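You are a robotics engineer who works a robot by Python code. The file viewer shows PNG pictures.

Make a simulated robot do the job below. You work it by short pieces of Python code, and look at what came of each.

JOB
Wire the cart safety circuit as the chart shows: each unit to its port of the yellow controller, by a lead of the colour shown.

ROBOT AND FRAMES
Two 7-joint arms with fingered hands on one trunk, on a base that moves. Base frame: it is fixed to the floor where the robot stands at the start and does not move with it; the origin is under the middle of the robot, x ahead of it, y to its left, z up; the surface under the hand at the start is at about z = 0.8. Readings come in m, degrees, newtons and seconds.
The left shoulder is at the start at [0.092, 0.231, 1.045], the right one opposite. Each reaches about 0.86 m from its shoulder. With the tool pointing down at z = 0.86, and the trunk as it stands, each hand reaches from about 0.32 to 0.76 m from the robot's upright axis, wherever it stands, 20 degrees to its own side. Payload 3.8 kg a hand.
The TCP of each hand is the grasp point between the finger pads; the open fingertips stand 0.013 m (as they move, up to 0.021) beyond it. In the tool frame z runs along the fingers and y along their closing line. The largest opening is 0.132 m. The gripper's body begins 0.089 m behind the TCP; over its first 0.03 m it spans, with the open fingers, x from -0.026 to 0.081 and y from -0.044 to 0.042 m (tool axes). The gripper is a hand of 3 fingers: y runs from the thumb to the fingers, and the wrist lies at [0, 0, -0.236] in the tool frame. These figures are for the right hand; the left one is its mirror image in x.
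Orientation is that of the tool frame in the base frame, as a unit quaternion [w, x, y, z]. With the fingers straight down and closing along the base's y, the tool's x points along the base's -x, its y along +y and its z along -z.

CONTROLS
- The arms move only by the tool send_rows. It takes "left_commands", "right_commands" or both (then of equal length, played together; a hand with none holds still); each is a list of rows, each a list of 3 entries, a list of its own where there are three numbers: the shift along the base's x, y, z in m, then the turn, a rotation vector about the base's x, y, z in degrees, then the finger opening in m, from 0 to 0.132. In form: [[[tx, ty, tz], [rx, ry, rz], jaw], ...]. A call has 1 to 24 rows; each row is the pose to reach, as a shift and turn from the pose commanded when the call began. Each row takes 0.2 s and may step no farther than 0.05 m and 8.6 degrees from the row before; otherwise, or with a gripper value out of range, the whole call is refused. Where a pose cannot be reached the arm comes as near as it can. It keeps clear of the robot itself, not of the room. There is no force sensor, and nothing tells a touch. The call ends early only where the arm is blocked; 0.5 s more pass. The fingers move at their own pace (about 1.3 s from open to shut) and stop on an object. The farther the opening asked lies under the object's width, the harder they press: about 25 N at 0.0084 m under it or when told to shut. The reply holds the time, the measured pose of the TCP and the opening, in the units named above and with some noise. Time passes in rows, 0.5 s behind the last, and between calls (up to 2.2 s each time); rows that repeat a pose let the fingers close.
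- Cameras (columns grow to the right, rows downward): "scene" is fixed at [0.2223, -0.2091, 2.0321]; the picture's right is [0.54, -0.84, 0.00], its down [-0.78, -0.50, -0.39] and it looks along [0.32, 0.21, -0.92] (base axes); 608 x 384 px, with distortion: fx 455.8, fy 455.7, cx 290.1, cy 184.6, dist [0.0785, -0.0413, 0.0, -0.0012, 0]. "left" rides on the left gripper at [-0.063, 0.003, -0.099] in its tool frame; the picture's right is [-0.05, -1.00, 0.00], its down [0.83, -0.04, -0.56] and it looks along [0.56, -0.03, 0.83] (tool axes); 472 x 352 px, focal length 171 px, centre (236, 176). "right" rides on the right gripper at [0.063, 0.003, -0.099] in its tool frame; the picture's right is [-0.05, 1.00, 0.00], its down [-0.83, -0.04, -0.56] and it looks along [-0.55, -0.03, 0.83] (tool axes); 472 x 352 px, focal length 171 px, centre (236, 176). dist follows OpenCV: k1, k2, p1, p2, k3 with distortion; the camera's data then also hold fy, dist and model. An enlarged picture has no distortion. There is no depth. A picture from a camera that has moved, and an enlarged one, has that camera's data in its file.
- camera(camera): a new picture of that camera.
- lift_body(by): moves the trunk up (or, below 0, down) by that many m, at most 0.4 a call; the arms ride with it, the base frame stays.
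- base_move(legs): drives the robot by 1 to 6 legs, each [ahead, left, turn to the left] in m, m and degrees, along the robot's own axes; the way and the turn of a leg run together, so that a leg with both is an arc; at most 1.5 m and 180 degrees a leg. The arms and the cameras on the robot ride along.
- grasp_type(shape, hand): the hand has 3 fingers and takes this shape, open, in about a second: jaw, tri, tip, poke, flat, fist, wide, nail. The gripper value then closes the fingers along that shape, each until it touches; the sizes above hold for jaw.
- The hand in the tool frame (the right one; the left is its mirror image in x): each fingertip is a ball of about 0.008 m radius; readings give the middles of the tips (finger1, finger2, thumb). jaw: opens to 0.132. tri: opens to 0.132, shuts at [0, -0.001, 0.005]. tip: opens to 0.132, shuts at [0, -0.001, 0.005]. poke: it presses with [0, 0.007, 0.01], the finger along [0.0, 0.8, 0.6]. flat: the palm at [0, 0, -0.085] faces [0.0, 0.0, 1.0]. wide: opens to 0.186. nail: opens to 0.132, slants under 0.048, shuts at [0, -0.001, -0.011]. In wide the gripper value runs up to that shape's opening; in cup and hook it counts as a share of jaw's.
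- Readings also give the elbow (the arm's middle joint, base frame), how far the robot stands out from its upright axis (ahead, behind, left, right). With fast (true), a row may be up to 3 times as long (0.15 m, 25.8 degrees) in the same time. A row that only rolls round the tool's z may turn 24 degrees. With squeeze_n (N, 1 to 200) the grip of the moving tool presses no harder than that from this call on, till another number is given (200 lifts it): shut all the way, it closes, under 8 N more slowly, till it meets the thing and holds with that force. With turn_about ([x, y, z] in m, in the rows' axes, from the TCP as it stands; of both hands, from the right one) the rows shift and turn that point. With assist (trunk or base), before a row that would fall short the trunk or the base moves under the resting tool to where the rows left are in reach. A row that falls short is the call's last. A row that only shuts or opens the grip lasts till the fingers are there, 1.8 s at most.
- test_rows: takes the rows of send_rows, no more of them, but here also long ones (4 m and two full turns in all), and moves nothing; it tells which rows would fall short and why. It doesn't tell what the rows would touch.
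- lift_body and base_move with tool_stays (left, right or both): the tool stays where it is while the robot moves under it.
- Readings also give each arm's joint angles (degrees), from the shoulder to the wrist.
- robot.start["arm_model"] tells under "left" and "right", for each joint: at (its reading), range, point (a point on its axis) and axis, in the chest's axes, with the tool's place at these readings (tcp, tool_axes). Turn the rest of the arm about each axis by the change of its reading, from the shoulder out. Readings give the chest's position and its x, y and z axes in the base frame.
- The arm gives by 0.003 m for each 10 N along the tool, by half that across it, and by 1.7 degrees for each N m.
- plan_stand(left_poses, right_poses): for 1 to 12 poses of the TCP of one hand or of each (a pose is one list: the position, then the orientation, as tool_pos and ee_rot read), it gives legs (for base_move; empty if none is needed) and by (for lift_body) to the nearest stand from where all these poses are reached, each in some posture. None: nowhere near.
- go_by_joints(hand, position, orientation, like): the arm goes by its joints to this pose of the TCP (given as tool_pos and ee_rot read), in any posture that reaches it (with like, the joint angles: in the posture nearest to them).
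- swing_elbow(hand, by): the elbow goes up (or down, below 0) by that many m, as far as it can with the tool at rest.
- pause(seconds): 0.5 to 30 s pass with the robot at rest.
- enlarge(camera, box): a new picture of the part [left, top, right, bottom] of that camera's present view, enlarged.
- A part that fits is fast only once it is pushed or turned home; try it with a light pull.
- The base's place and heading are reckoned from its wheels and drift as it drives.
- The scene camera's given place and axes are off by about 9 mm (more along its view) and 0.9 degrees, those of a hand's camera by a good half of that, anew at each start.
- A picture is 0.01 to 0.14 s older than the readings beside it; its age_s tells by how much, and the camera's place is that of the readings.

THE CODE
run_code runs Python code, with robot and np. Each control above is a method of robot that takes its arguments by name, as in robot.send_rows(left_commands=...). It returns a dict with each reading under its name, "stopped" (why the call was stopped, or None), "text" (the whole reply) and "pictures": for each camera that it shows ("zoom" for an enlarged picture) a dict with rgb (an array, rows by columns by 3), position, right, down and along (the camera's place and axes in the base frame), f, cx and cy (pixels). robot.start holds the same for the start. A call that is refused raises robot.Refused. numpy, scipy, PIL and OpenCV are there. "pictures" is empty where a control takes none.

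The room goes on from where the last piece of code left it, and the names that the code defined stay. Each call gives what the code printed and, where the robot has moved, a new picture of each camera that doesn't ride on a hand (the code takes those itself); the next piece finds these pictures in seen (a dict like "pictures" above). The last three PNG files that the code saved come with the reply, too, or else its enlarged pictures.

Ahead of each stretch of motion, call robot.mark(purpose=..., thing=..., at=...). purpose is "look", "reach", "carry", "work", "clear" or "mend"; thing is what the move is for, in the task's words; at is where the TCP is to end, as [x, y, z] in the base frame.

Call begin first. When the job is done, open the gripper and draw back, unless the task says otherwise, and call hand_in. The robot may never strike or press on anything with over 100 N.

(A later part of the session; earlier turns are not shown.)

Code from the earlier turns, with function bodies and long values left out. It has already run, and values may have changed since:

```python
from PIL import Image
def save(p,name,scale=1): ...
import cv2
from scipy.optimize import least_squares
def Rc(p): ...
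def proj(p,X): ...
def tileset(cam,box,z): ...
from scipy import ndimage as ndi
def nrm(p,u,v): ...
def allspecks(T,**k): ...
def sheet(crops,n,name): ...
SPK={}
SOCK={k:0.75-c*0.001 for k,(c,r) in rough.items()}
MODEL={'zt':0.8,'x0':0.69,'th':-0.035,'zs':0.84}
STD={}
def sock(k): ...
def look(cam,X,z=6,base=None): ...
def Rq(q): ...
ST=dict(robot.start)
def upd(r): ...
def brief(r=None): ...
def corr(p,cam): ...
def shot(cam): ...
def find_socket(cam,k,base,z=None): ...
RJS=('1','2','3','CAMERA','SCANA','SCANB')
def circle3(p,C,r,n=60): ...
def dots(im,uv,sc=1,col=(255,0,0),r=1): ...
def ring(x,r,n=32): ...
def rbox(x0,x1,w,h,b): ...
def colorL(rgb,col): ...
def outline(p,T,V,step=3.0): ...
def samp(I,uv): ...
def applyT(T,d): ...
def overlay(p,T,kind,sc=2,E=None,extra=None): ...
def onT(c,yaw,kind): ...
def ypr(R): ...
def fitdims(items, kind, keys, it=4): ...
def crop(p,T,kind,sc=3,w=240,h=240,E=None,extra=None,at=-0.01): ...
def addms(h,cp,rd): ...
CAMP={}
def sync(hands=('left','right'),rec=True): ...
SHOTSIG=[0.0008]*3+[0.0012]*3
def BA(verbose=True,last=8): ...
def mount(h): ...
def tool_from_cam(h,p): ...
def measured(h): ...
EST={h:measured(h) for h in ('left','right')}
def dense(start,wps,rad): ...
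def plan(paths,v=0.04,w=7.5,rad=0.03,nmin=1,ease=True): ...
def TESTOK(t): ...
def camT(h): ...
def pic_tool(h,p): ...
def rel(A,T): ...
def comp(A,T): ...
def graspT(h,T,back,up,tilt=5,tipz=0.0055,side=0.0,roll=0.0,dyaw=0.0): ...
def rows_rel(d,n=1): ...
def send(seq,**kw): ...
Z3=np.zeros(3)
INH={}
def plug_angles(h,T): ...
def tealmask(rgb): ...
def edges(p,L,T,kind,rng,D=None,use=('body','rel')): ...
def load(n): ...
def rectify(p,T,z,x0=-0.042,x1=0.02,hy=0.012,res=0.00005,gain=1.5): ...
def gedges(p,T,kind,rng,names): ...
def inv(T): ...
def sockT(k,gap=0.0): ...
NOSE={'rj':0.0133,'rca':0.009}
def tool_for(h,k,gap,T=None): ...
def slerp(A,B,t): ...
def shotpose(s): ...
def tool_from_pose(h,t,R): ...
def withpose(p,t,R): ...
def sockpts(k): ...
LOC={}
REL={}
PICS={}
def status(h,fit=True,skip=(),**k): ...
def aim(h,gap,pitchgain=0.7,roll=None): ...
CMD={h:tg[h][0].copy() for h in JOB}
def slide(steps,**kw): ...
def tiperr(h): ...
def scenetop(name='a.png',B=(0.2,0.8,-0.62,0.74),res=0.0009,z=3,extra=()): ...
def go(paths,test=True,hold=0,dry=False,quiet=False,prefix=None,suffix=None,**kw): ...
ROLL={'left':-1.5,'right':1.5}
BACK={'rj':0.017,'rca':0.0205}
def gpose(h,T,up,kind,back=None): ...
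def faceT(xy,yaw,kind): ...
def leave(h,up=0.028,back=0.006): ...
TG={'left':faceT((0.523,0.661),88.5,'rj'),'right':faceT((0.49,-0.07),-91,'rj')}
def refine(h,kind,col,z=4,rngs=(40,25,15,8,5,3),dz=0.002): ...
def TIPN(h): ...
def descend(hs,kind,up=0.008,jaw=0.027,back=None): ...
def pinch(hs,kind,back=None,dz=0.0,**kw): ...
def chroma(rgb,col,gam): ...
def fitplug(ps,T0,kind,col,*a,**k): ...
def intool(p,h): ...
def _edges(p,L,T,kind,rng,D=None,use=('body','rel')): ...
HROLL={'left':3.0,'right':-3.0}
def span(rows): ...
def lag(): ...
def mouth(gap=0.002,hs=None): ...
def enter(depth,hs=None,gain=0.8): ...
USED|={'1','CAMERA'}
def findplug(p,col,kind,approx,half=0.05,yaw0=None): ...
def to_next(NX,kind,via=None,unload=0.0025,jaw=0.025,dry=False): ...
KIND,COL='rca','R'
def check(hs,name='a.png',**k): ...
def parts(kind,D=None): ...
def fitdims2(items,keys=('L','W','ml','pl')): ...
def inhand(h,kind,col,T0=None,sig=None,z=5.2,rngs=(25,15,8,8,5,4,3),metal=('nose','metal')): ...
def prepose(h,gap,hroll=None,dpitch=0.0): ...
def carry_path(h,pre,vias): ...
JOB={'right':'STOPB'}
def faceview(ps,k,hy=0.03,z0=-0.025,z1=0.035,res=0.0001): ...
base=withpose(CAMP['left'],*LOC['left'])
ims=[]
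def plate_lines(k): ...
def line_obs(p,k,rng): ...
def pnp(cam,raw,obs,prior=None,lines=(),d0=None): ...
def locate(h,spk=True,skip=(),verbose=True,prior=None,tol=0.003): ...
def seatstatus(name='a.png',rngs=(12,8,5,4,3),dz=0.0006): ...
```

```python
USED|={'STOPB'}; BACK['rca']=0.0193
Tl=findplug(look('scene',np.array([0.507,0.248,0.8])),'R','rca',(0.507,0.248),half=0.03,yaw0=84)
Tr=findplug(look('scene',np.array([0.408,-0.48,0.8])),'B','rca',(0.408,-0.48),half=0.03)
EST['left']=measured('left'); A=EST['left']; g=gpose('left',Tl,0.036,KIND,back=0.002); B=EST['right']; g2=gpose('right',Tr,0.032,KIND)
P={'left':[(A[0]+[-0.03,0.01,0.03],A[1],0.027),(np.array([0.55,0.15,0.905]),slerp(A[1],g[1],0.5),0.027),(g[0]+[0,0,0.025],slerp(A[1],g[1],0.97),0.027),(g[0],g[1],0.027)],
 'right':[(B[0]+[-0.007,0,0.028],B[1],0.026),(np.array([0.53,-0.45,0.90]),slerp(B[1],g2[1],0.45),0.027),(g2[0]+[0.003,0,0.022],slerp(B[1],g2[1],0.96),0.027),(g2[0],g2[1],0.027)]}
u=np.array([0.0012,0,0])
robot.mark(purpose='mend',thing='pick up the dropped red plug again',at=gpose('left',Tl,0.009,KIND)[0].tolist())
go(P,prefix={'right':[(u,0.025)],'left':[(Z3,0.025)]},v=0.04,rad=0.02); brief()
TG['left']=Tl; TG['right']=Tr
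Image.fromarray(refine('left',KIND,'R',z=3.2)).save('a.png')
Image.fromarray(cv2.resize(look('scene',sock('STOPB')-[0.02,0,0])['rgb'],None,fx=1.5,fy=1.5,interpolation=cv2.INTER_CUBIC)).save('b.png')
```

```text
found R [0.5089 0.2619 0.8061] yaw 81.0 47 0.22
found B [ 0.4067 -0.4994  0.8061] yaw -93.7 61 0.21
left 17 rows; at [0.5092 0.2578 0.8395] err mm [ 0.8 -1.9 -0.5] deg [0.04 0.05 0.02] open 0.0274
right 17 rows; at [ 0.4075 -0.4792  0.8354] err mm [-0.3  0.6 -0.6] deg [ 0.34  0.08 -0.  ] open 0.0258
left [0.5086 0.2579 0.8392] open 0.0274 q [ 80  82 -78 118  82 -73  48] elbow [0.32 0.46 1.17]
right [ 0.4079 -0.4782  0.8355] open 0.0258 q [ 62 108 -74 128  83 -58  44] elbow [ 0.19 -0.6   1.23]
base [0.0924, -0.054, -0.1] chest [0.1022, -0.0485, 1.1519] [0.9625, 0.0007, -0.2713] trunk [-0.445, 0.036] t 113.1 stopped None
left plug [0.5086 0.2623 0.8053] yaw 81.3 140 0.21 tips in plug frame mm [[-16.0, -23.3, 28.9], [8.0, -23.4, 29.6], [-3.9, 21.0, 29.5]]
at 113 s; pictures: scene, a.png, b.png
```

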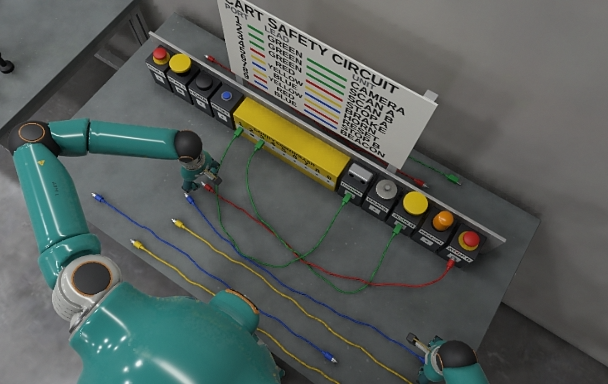

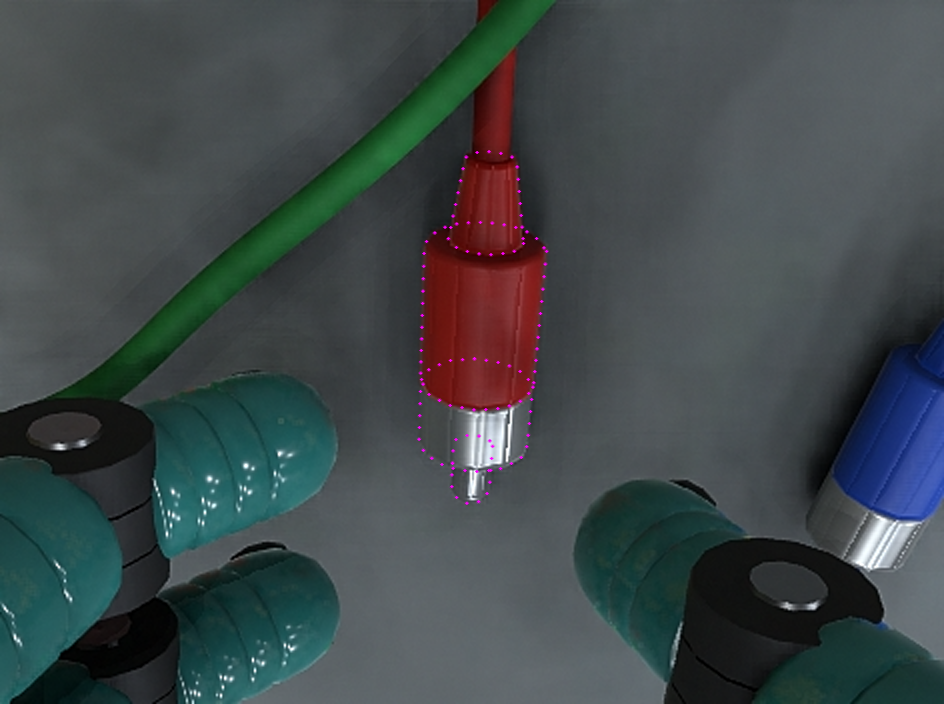

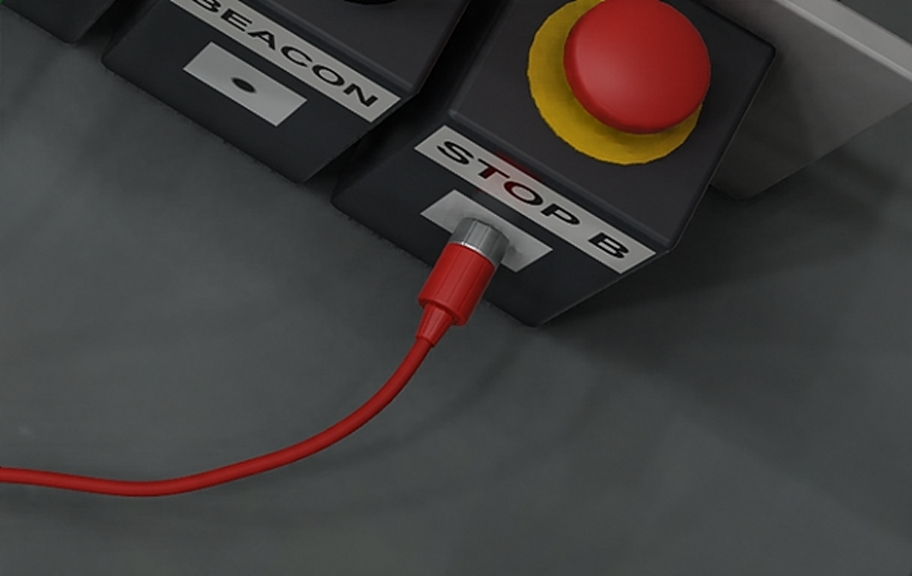

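```python
def gz(h,up,back=None):
    g=gpose(h,TG[h],up,KIND,back); g[0][2]+=TG[h][0][2]-(MODEL['zt']+0.0074); return g
a=gz('left',0.0135,0.006); b=gz('left',0.0125,BACK['rca']); c=gz('left',0.009)
go({'left':[(a[0],a[1],0.025),(b[0],b[1],0.025),(c[0],c[1],0.025)]},v=0.011,rad=0.004,test=False)
Image.fromarray(refine('left',KIND,'R',z=4)).save('a.png'); print(ST['left_fingertips'])
```

```text
left 6 rows; at [0.5048 0.2437 0.8151] err mm [-0.7  0.7  2.7] deg [ 0.2   0.07 -0.3 ] open 0.0261
left plug [0.5088 0.2613 0.8055] yaw 81.3 175 0.31 tips in plug frame mm [[-30.5, -20.0, 3.7], [-6.5, -20.1, 4.5], [-18.3, 23.0, 4.4]]
[[-0.0119, 0.0209, 0.004], [0.0115, 0.0201, 0.0053], [0.0006, -0.021, 0.0036]]
at 115 s; pictures: scene, a.png
```

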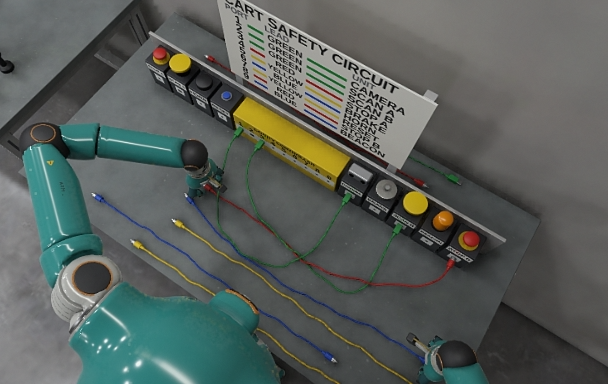

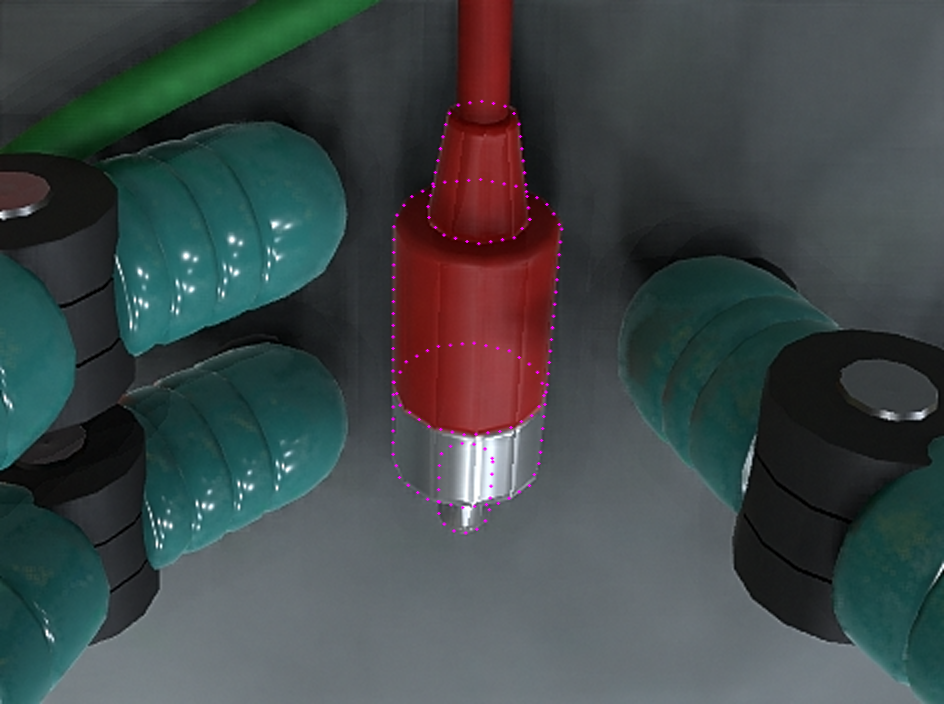

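```python
ims=pinch(['left'],KIND,dz=0.0,squeeze_n=10); sheet(ims,1,'a.png'); print(ST['clock'])
```

```text
left correction [ 0.8 -1.   0. ]
left at [0.5061 0.2411 0.813 ] err mm [ 0.4 -0.9 -1.9] deg [-0.13 -0.06 -0.01] open 0.0196 [[-0.0121, 0.0133, 0.003], [0.0122, 0.0135, 0.004], [0.0008, -0.0123, 0.0019]]
left in hand [20.5  0.6 -6.3] [ 3.4  1.  -1.1] 170 0.29 tips [[-33.0, -12.0, 2.7], [-8.8, -13.7, 3.3], [-18.7, 12.7, 5.1]]
115.4
at 115 s; pictures: scene, a.png
```

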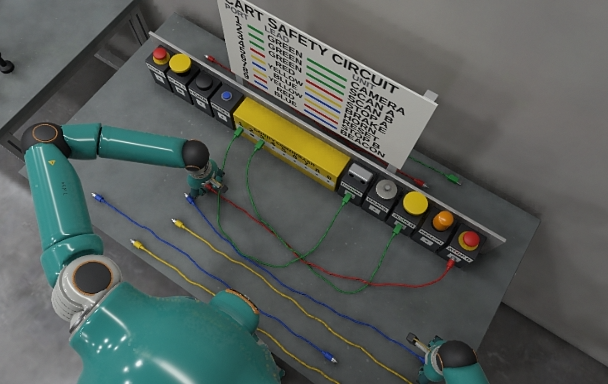

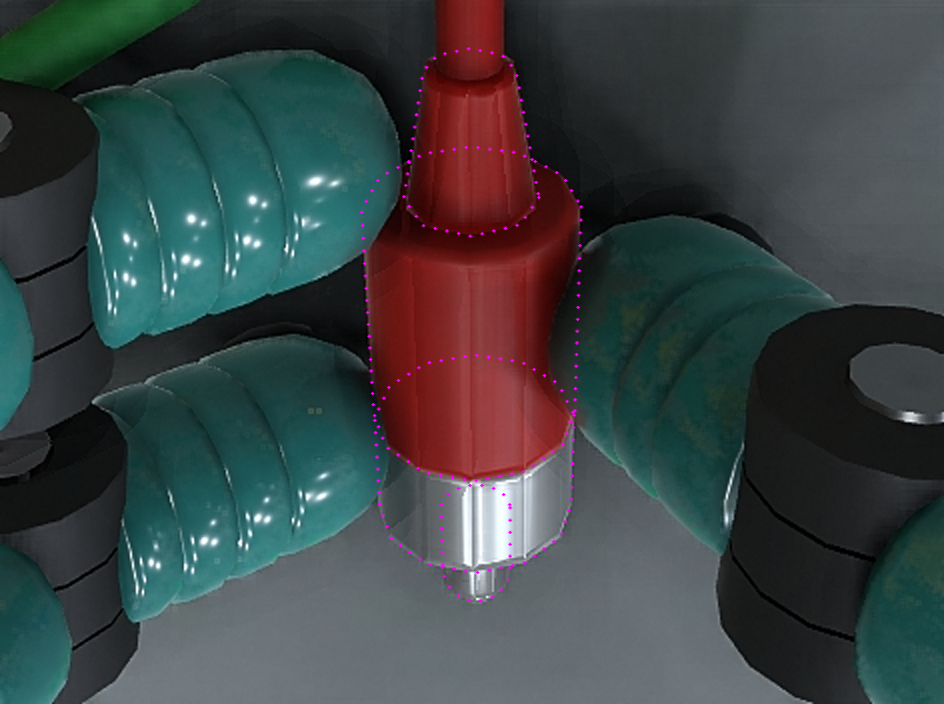

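```python
JOB={'left':'8'}
robot.mark(purpose='carry',thing='red plug to port 8',at=(sock('8')-[0.04,0,-0.008]).tolist())
EST['left']=(CMD['left'].copy(),EST['left'][1])
go({'left':[(EST['left'][0]+[-0.001,-0.004,0.036],EST['left'][1],0)]},v=0.015,test=False); check(JOB); print(ST['clock'],ST['left_fingertips'])
```

```text
left 5 rows; at [0.5044 0.2396 0.8496] err mm [-0.9  1.7  1.2] deg [-0.08  0.01  0.08] open 0.0148
left in hand [23.1  1.8 -9.2] [ 5.6  3.9 -0.9] 163 0.35 open 0.0148 tips [[-35.5, -11.5, 6.7], [-12.6, -13.4, 7.0], [-20.6, 14.7, 8.2]]
116.7 [[-0.0118, 0.013, 0.0037], [0.0112, 0.0127, 0.0038], [0.0005, -0.0145, 0.0027]]
at 117 s; pictures: scene, a.png
```

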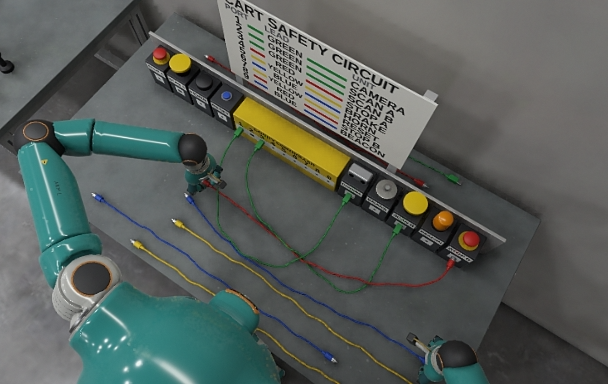

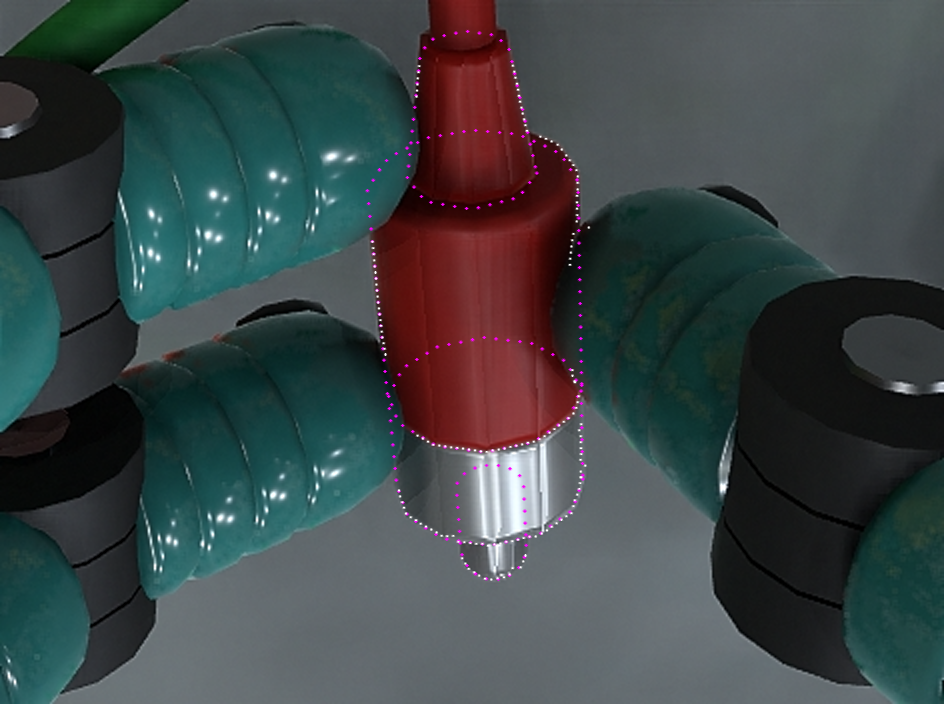

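```python
p0=PICS['left']; T0=INH['left']
upd(robot.pause(seconds=1.0)); sync(); check(JOB); print(ST['clock'],ST['left_fingertips'])
p1=PICS['left']; print(p0['cx'],p0['cy'],p1['cx'],p1['cy'])
a=cv2.warpAffine(p0['rgb'],np.float32([[1,0,p1['cx']-p0['cx']],[0,1,p1['cy']-p0['cy']]]),(472,352))
Image.fromarray(cv2.resize(np.clip(128+3*(p1['rgb'].astype(int)-a),0,255).astype(np.uint8),None,fx=2,fy=2)).save('b.png')
```

```text
left in hand [23.4  1.8 -9.4] [ 5.6  4.  -3.1] 163 0.39 open 0.0148 tips [[-35.7, -11.7, 6.6], [-12.8, -13.7, 6.8], [-20.8, 14.4, 9.0]]
117.7 [[-0.0118, 0.013, 0.0037], [0.0112, 0.0127, 0.0038], [0.0005, -0.0145, 0.0027]]
248.4 165.1 248.4 170.3
at 118 s; pictures: scene, a.png, b.png
```

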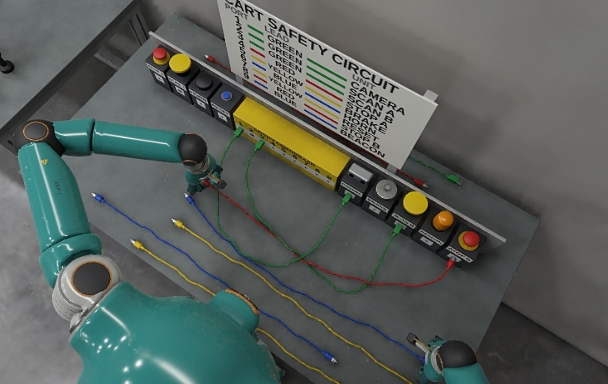

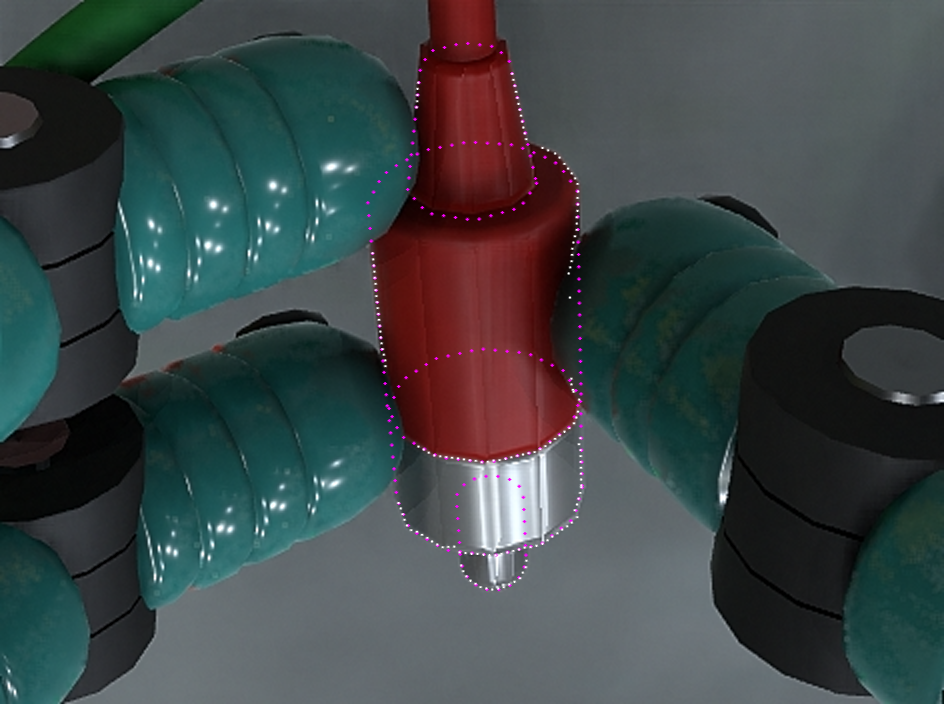

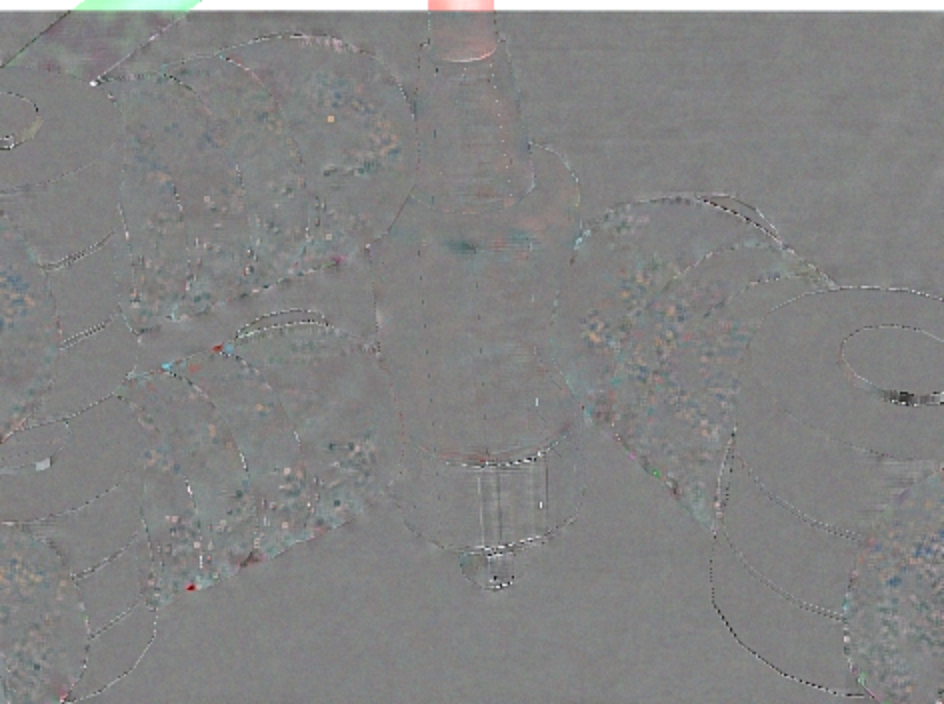

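```python
import inspect
print(brief()); print(JOB,KIND,COL,USED,HROLL,ROLL,NOSE,BACK,STD,MODEL)
scenetop('a.png')
p=shot('scene'); save(p['rgb'],'b.png') if False else None
```

```text
left [0.504  0.2395 0.8487] open 0.0148 q [ 80  80 -76 120  82 -75  51] elbow [0.32 0.46 1.17]
right [ 0.4086 -0.4783  0.8345] open 0.0258 q [ 62 108 -74 128  83 -58  44] elbow [ 0.19 -0.6   1.23]
base [0.0925, -0.054, -0.1] chest [0.1033, -0.0486, 1.1534] [0.9625, 0.0007, -0.2713] trunk [-0.445, 0.036] t 117.7 stopped None
None
{'left': '8'} rca R {'SCANB', '3', 'STOPB', '1', 'CAMERA'} {'left': 3.0, 'right': -3.0} {'left': -1.5, 'right': 1.5} {'rj': 0.0133, 'rca': np.float64(0.009154958482387546)} {'rj': 0.0195, 'rca': 0.0193} {1: array([-0.0001,  0.0005, -0.0013])} {'zt': 0.7985427178199165, 'x0': 0.6840746137852697, 'th': -0.043080042924195705, 'zs': 0.8506573519653291}
at 118 s; pictures: a.png
```

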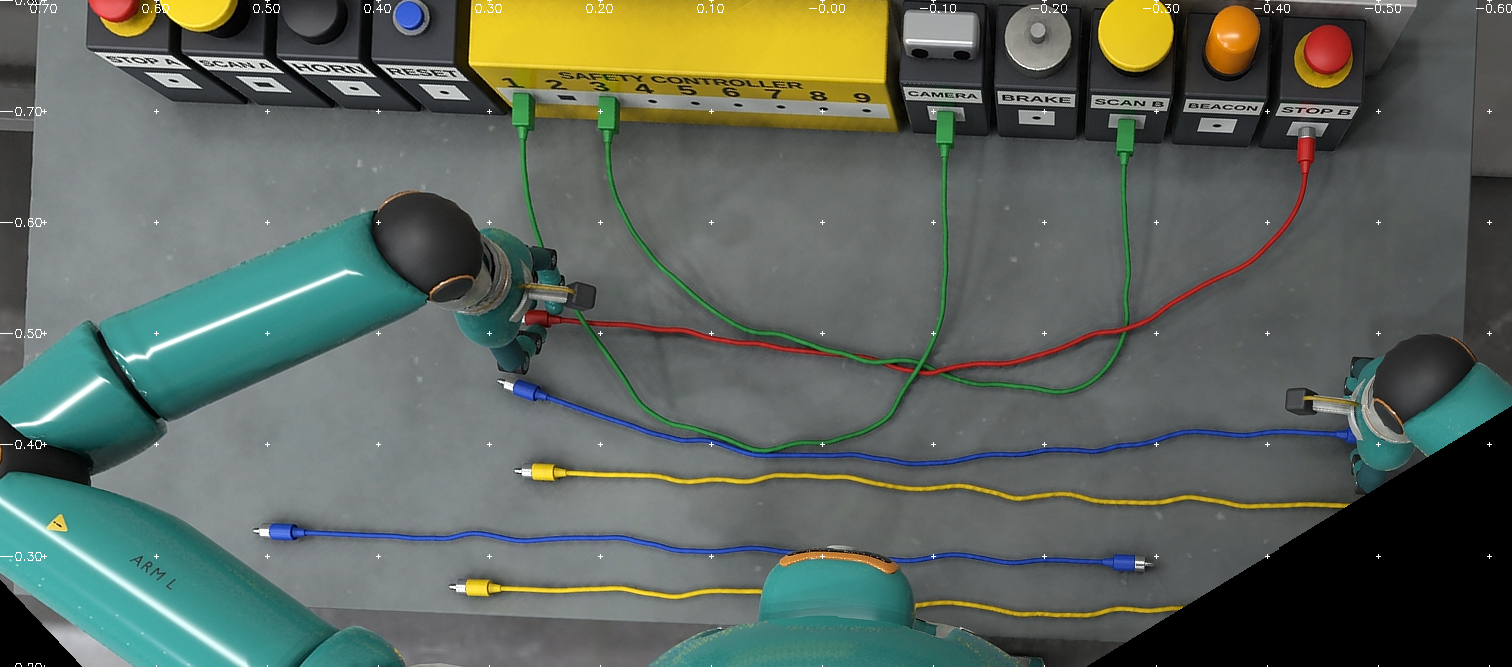

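```python
EST['left']=measured('left')
pre=prepose('left',0.008); print(pre[0], ypr(pre[1]))
P={'left':carry_path('left',pre,[(0.50,0.232,0.872,0.03),(0.495,0.13,0.915,0.35),(0.55,0.02,0.90,0.78)])}
rows=go(P,v=0.03,rad=0.03,dry=True)
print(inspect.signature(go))
```

```text
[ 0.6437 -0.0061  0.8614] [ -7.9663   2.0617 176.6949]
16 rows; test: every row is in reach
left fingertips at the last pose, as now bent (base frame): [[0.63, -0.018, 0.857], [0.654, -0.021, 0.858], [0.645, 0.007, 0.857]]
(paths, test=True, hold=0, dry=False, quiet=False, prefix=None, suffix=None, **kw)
at 118 s; pictures: scene
```

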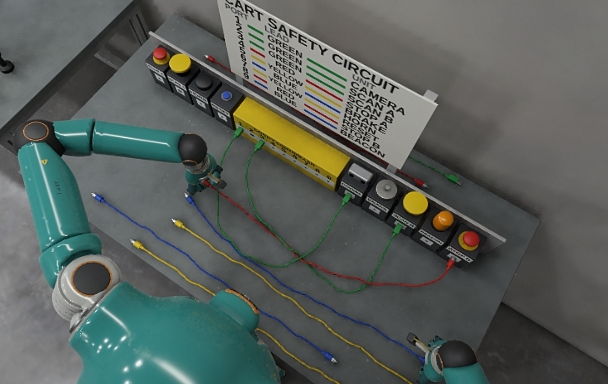

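```python
robot.mark(purpose='carry',thing='red lead plug to port 8',at=pre[0].tolist())
go(P,v=0.028,rad=0.03)
im=status('left'); sheet([im],1,'a.png'); lag()
```

```text
left 16 rows; at [ 0.6433 -0.0061  0.8606] err mm [-0.4 -0.  -0.8] deg [0.11 0.18 0.06] open 0.0135
left located by 4 5 8 BRAKE ....... med 1.6 lines 21 0.47 d mm [-1.02 -0.86 -1.2 ] sd [0.13 0.18 0.1 ]
   in hand [21.8  2.3 -7.7] [7.4 4.9 2. ] 161 0.36
   face [-20.39   0.1    0.46] TIP [-11.24   0.41   0.66] angles [ 1.9  1.3 -0.8]
left located - commanded [-1.76 -0.65 -1.23]
at 121 s; pictures: scene, a.png
```

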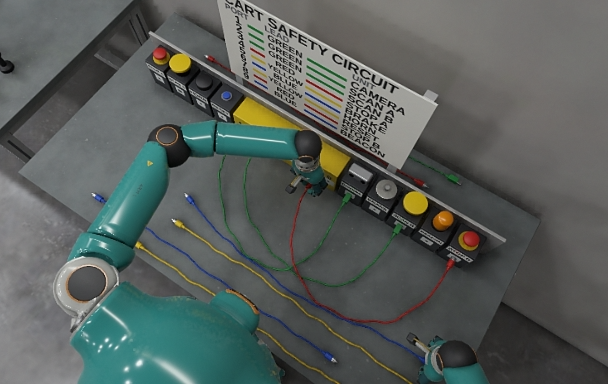

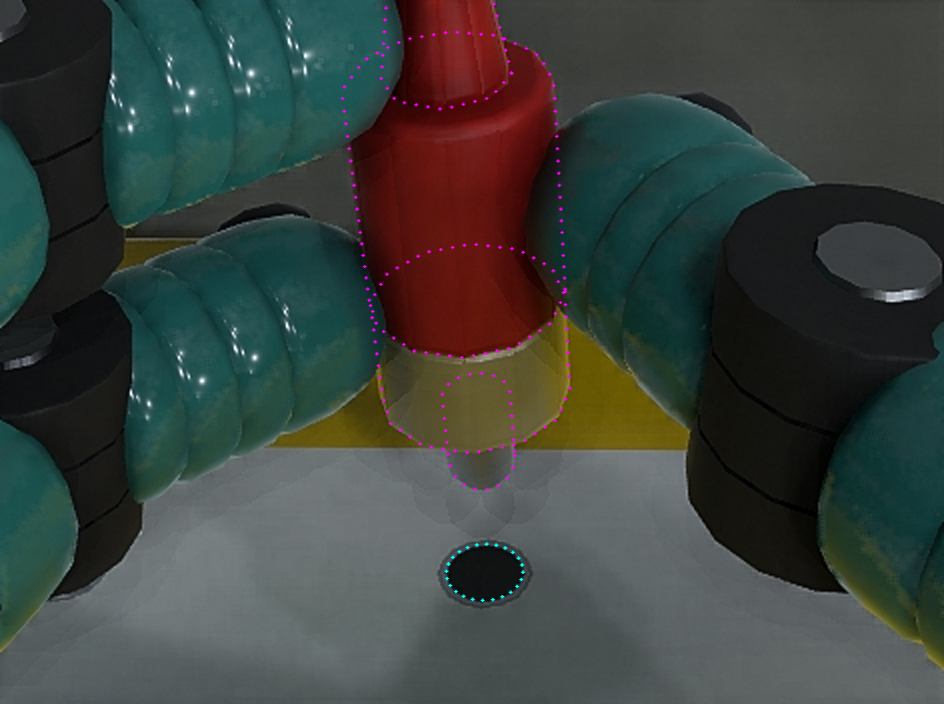

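```python
robot.mark(purpose='work',thing='red plug into port 8',at=(EST['left'][0]+[0.02,0,0]).tolist())
mouth(0.0012)
im=status('left'); sheet([im],1,'a.png'); lag()
```

```text
left at [ 0.653  -0.0084  0.8601] err mm [ 1.  -1.   0.6] deg [-0.04 -0.19  0.03] open 0.0135 [[-0.0119, 0.0118, 0.0041], [0.0123, 0.0134, 0.0047], [-0.0002, -0.0125, 0.0031]]
left located by 4 5 BRAKE ..... med 1.2 lines 21 0.77 d mm [-0.91  0.68  0.18] sd [0.12 0.24 0.09]
   in hand [22.   2.3 -7.7] [7.4 5.4 2.9] 160 0.29
   face [-9.51 -1.06 -0.01] TIP [-0.37 -0.75  0.3 ] angles [2.  1.9 0. ]
left located - commanded [-1.06 -1.39 -1.08]
at 122 s; pictures: scene, a.png
```

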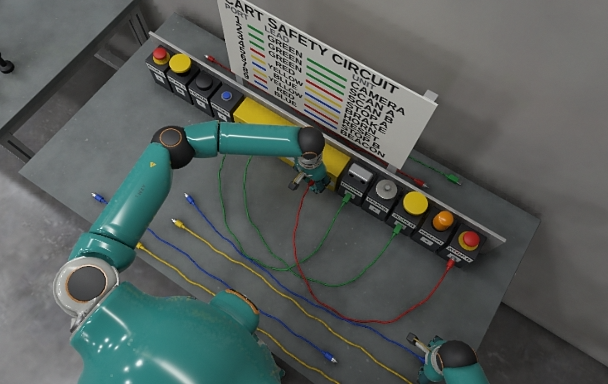

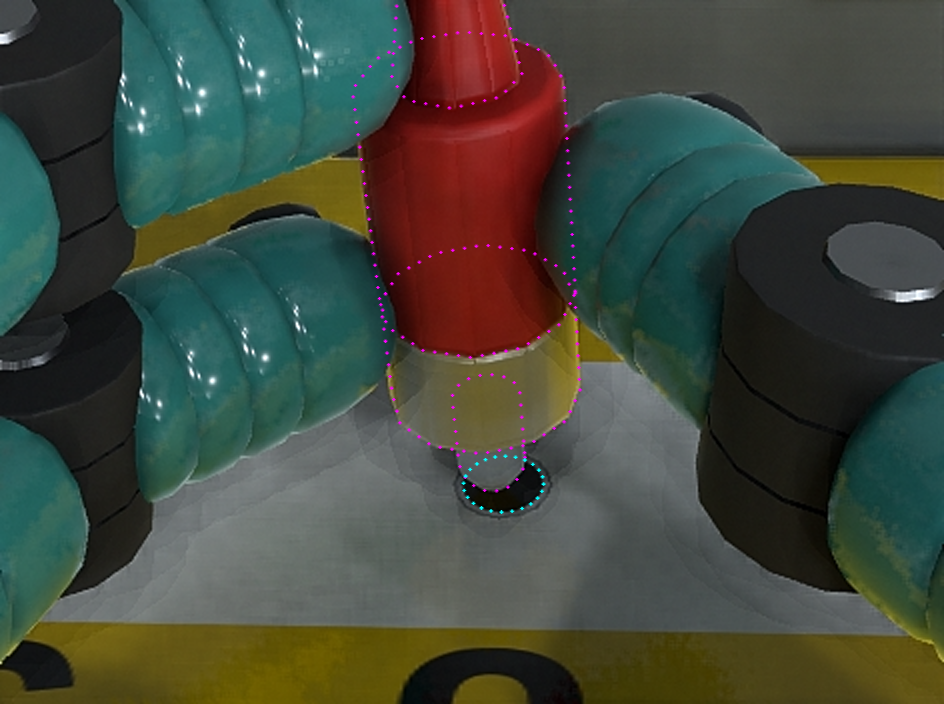

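```python
enter(0.0065,gain=0.9)
seatstatus()
```

```text
left at [ 0.6583 -0.0087  0.8583] err mm [-1.2 -0.8 -1. ] deg [-0.04  0.11 -0.11] open 0.0123 [[-0.0119, 0.0118, 0.0041], [0.012, 0.0118, 0.004], [-0.0002, -0.0125, 0.0031]]
left located by 4 5 BRAKE ..... med 1.5 lines 18 0.82 d mm [-1.12  0.67 -0.32] sd [0.12 0.24 0.1 ]
   in hand [21.   2.5 -8. ] [8.5 5.5 5. ] 131 0.55
   face [-5.65 -0.31 -0.97] TIP [ 3.49  0.18 -0.67] angles [3.  1.9 2.2]
   DEPTH INDEX -6.47
left located - commanded [-3.12 -1.58 -1.4 ]
at 124 s; pictures: scene, a.png
```

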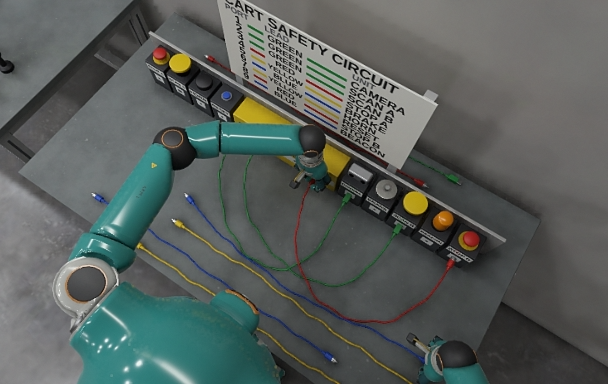

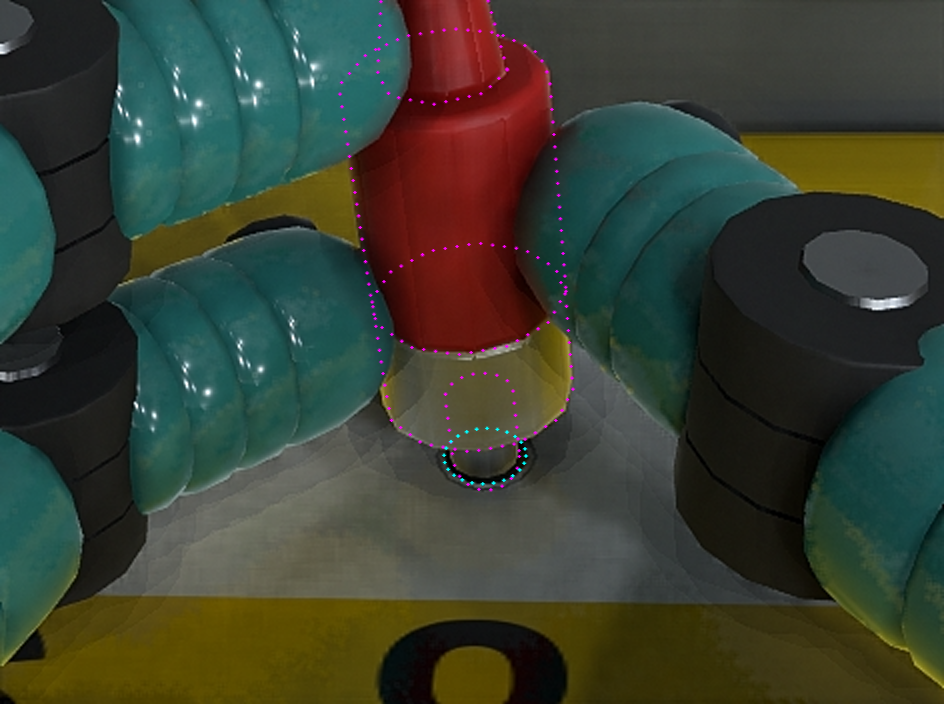

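```python
slide({'left':[(0,0,0),(0,0,0),(0.0025,0,0.0003),(0.005,0,0.0005),(0.0075,0,0.0005),(0.0095,0,0.0005)]},squeeze_n=25)
seatstatus()
```

```text
left at [ 0.6631 -0.0084  0.8606] err mm [-3.8 -0.   1.1] deg [ 0.06  0.39 -0.18] open 0.0113 [[-0.0124, 0.0112, 0.0039], [0.0114, 0.0111, 0.0037], [-0.0006, -0.011, 0.0021]]
left located by 4 5 6 BRAKE ... med 0.5 lines 11 1.04 d mm [ 0.98 -0.33  0.6 ] sd [0.12 0.18 0.09]
   in hand [20.8  2.8 -8.7] [9.3 5.6 4.4] 111 0.35
   face [ 0.58 -0.18 -0.57] TIP [ 9.71  0.42 -0.33] angles [3.8 1.5 1.8]
   DEPTH INDEX 0.1
left located - commanded [-6.08 -1.73 -0.65]
at 125 s; pictures: scene, a.png
```

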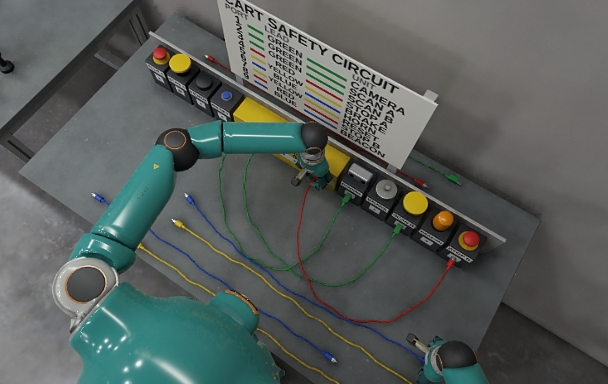

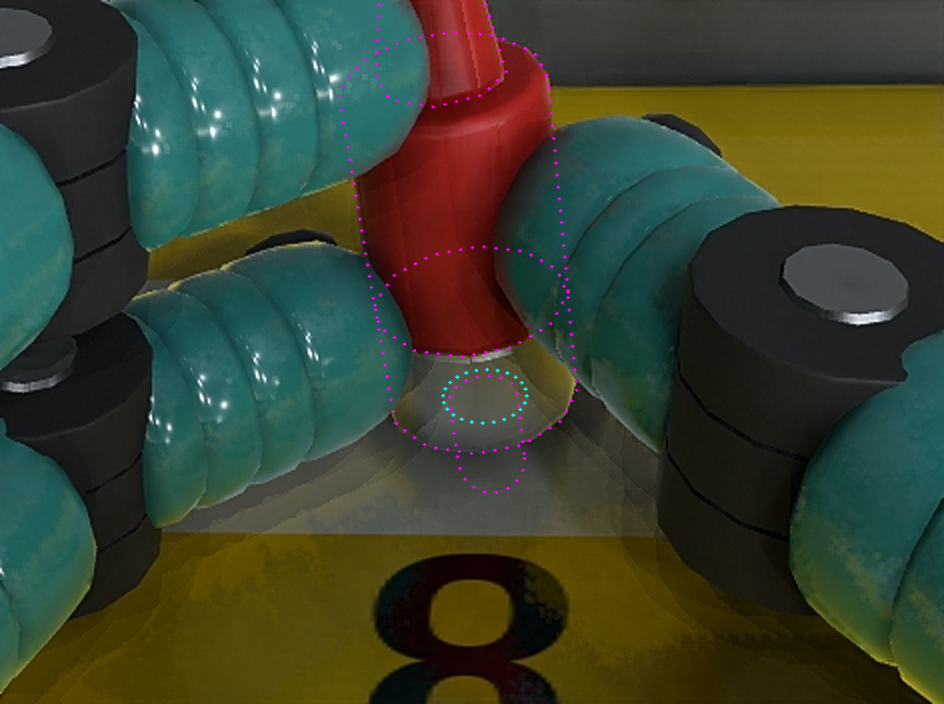

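```python
slide({'left':[(0.002,0,0)]})
seatstatus()
```

```text
left at [ 0.6634 -0.0085  0.8607] err mm [-2.6 -0.   0.5] deg [ 0.08  0.04 -0.06] open 0.0113 [[-0.0124, 0.0112, 0.0039], [0.0114, 0.0111, 0.0037], [-0.0006, -0.011, 0.0021]]
left located by 4 5 6 BRAKE ..... med 0.5 lines 11 1.06 d mm [ 0.94 -0.24  0.6 ] sd [0.12 0.18 0.09]
   in hand [20.8  3.1 -9.1] [9.7 5.6 3.4] 108 0.34
   face [ 0.82 -0.05 -0.77] TIP [ 9.95  0.6  -0.54] angles [4.1 1.4 0.8]
   DEPTH INDEX 0.17
left located - commanded [-7.82 -1.82 -0.48]
at 126 s; pictures: scene, a.png
```

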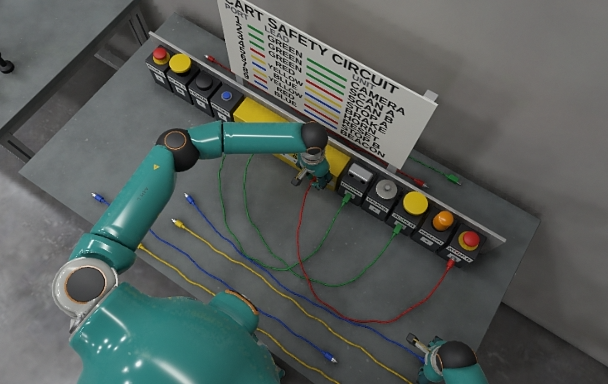

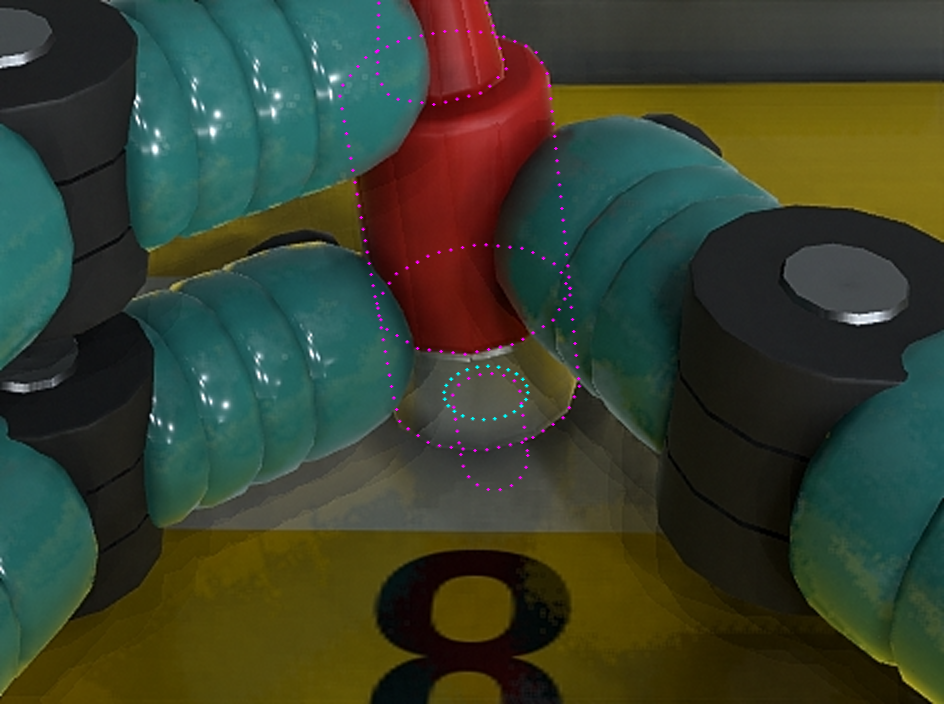

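```python
slide({'left':[(-0.0045,0,0),(-0.0085,0,0)]})
seatstatus()
```

```text
left at [ 0.6642 -0.009   0.8602] err mm [ 8.5 -0.9 -0.2] deg [-0.06 -0.65  0.09] open 0.011 [[-0.0121, 0.0096, 0.003], [0.0115, 0.0099, 0.004], [-0.0006, -0.011, 0.0021]]
left located by 4 5 6 BRAKE .... med 0.6 lines 11 1.12 d mm [-0.2   0.47  0.15] sd [0.12 0.18 0.09]
   in hand [21.6  3.  -9.6] [9.1 5.5 3.1] 101 0.36
   face [ 1.03 -0.11 -0.74] TIP [10.16  0.48 -0.42] angles [3.7 2.  0.4]
   DEPTH INDEX 0.4
left located - commanded [ 0.01 -1.75 -0.06]
at 126 s; pictures: scene, a.png
```

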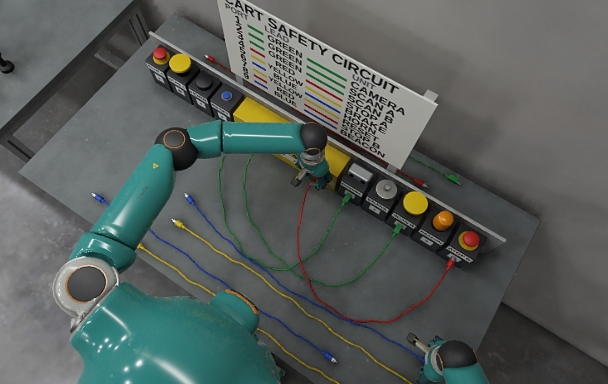

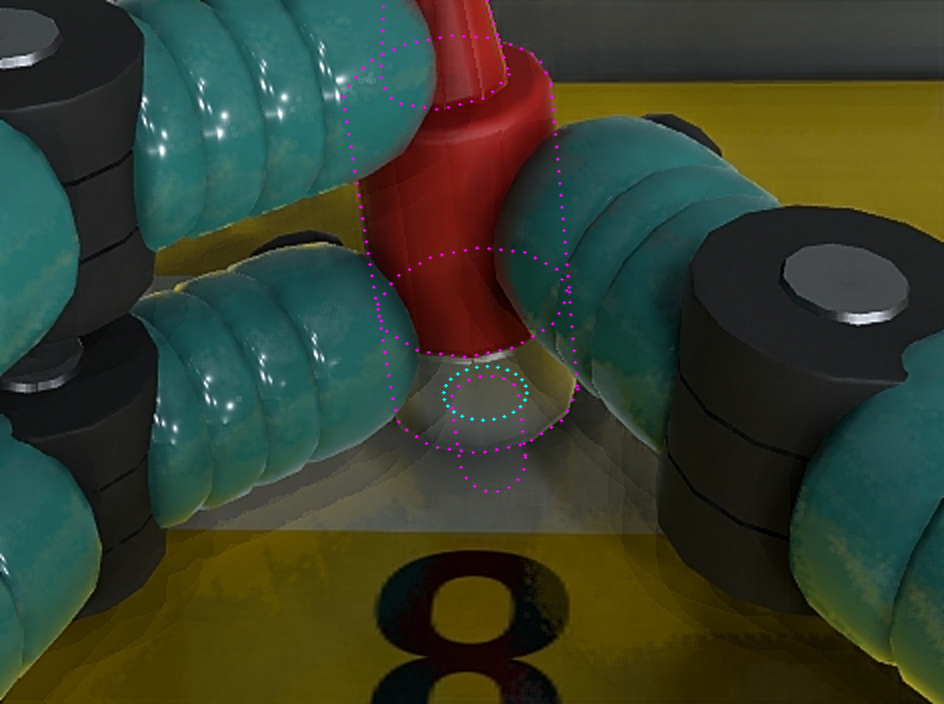

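```python
USED|={'8'}
NX={}
NX['left']=findplug(look('scene',np.r_[0.452,0.275,0.8]),'B','rca',(0.452,0.275))
T=scenetop('a.png')
im=refine('right','rca','B'); sheet([im],1,'b.png')
```

```text
found B [0.4546 0.2828 0.8061] yaw 70.9 46 0.08
right plug [ 0.407  -0.5012  0.8047] yaw -92.8 165 0.36 tips in plug frame mm [[-32.2, 20.4, 24.9], [-8.2, 20.0, 25.4], [-21.0, -22.6, 25.5]]
at 126 s; pictures: a.png, b.png
```

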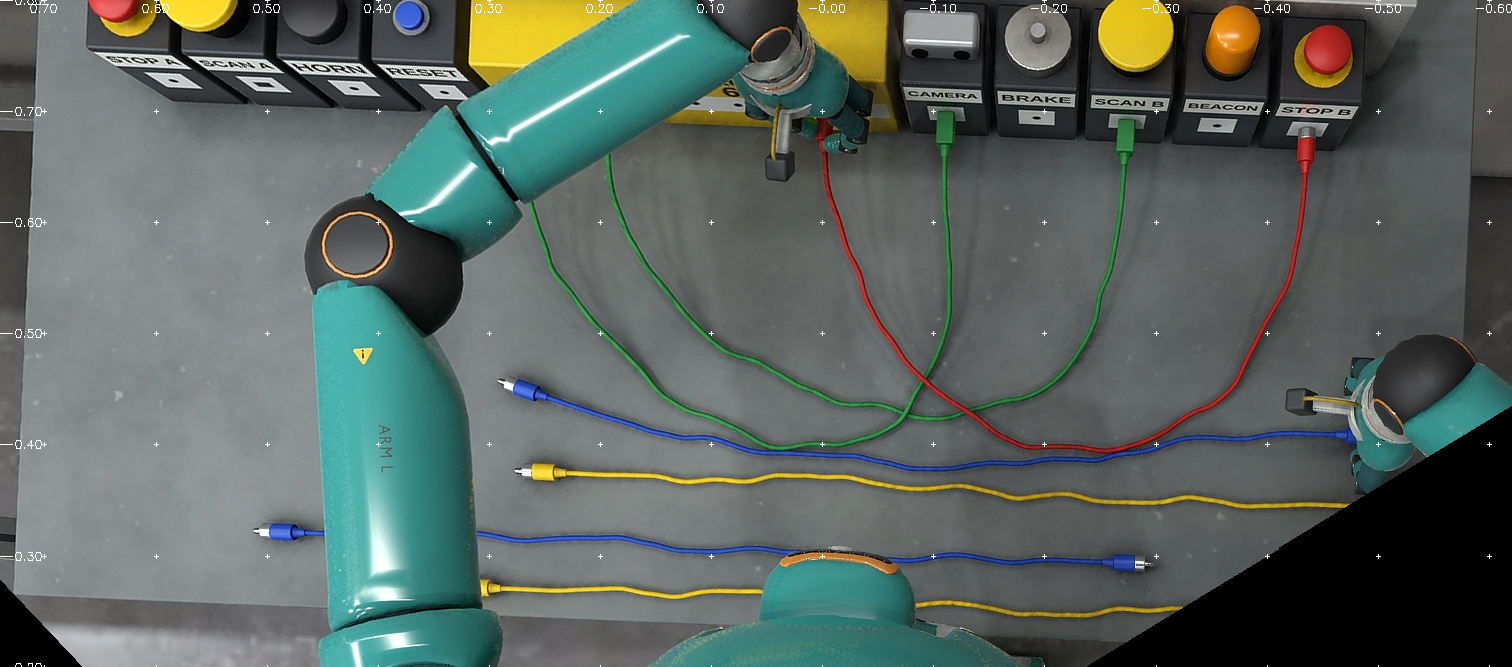

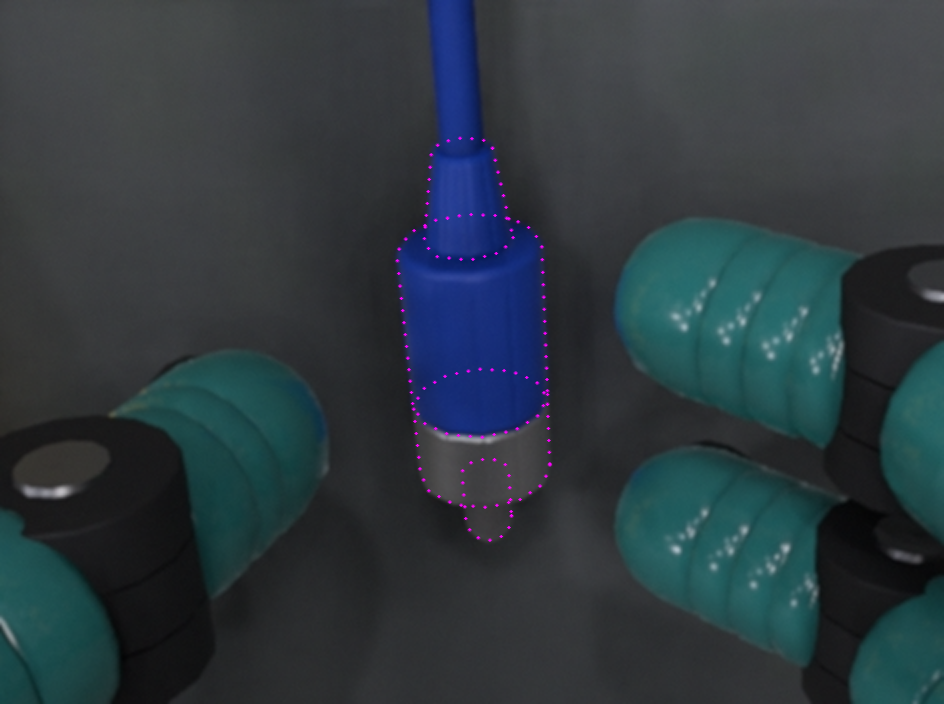

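```python
robot.mark(purpose='reach',thing='blue lead (BEACON to port 9), left plug',at=gpose('left',NX['left'],0.01,'rca')[0].tolist())
to_next(NX,'rca',via={'left':[0.53,0.12,0.90]},unload=0.001)
COL='B'; KIND='rca'; JOB={'left':'9','right':'BEACON'}
ims=[refine(h,'rca','B') for h in ('left','right')]; sheet(ims,2,'a.png')
p=look('scene',sock('8')+[-0.02,0,0],6); save(p['rgb'],'b.png') if False else Image.fromarray(p['rgb']).resize((p['rgb'].shape[1]*2,p['rgb'].shape[0]*2),Image.LANCZOS).save('b.png')
```

```text
left 16 rows; at [0.4493 0.265  0.8344] err mm [ 1.1  0.7 -1.6] deg [-0.16  0.12 -0.18] open 0.0273
left plug [0.4559 0.2814 0.8054] yaw 71.0 158 0.25 tips in plug frame mm [[-29.8, -21.5, 23.4], [-5.8, -21.6, 24.0], [-17.7, 22.7, 23.9]]
right plug [ 0.4069 -0.5011  0.8047] yaw -92.8 164 0.35 tips in plug frame mm [[-32.2, 20.4, 24.9], [-8.2, 20.0, 25.4], [-21.0, -22.6, 25.5]]
at 131 s; pictures: scene, a.png, b.png
```

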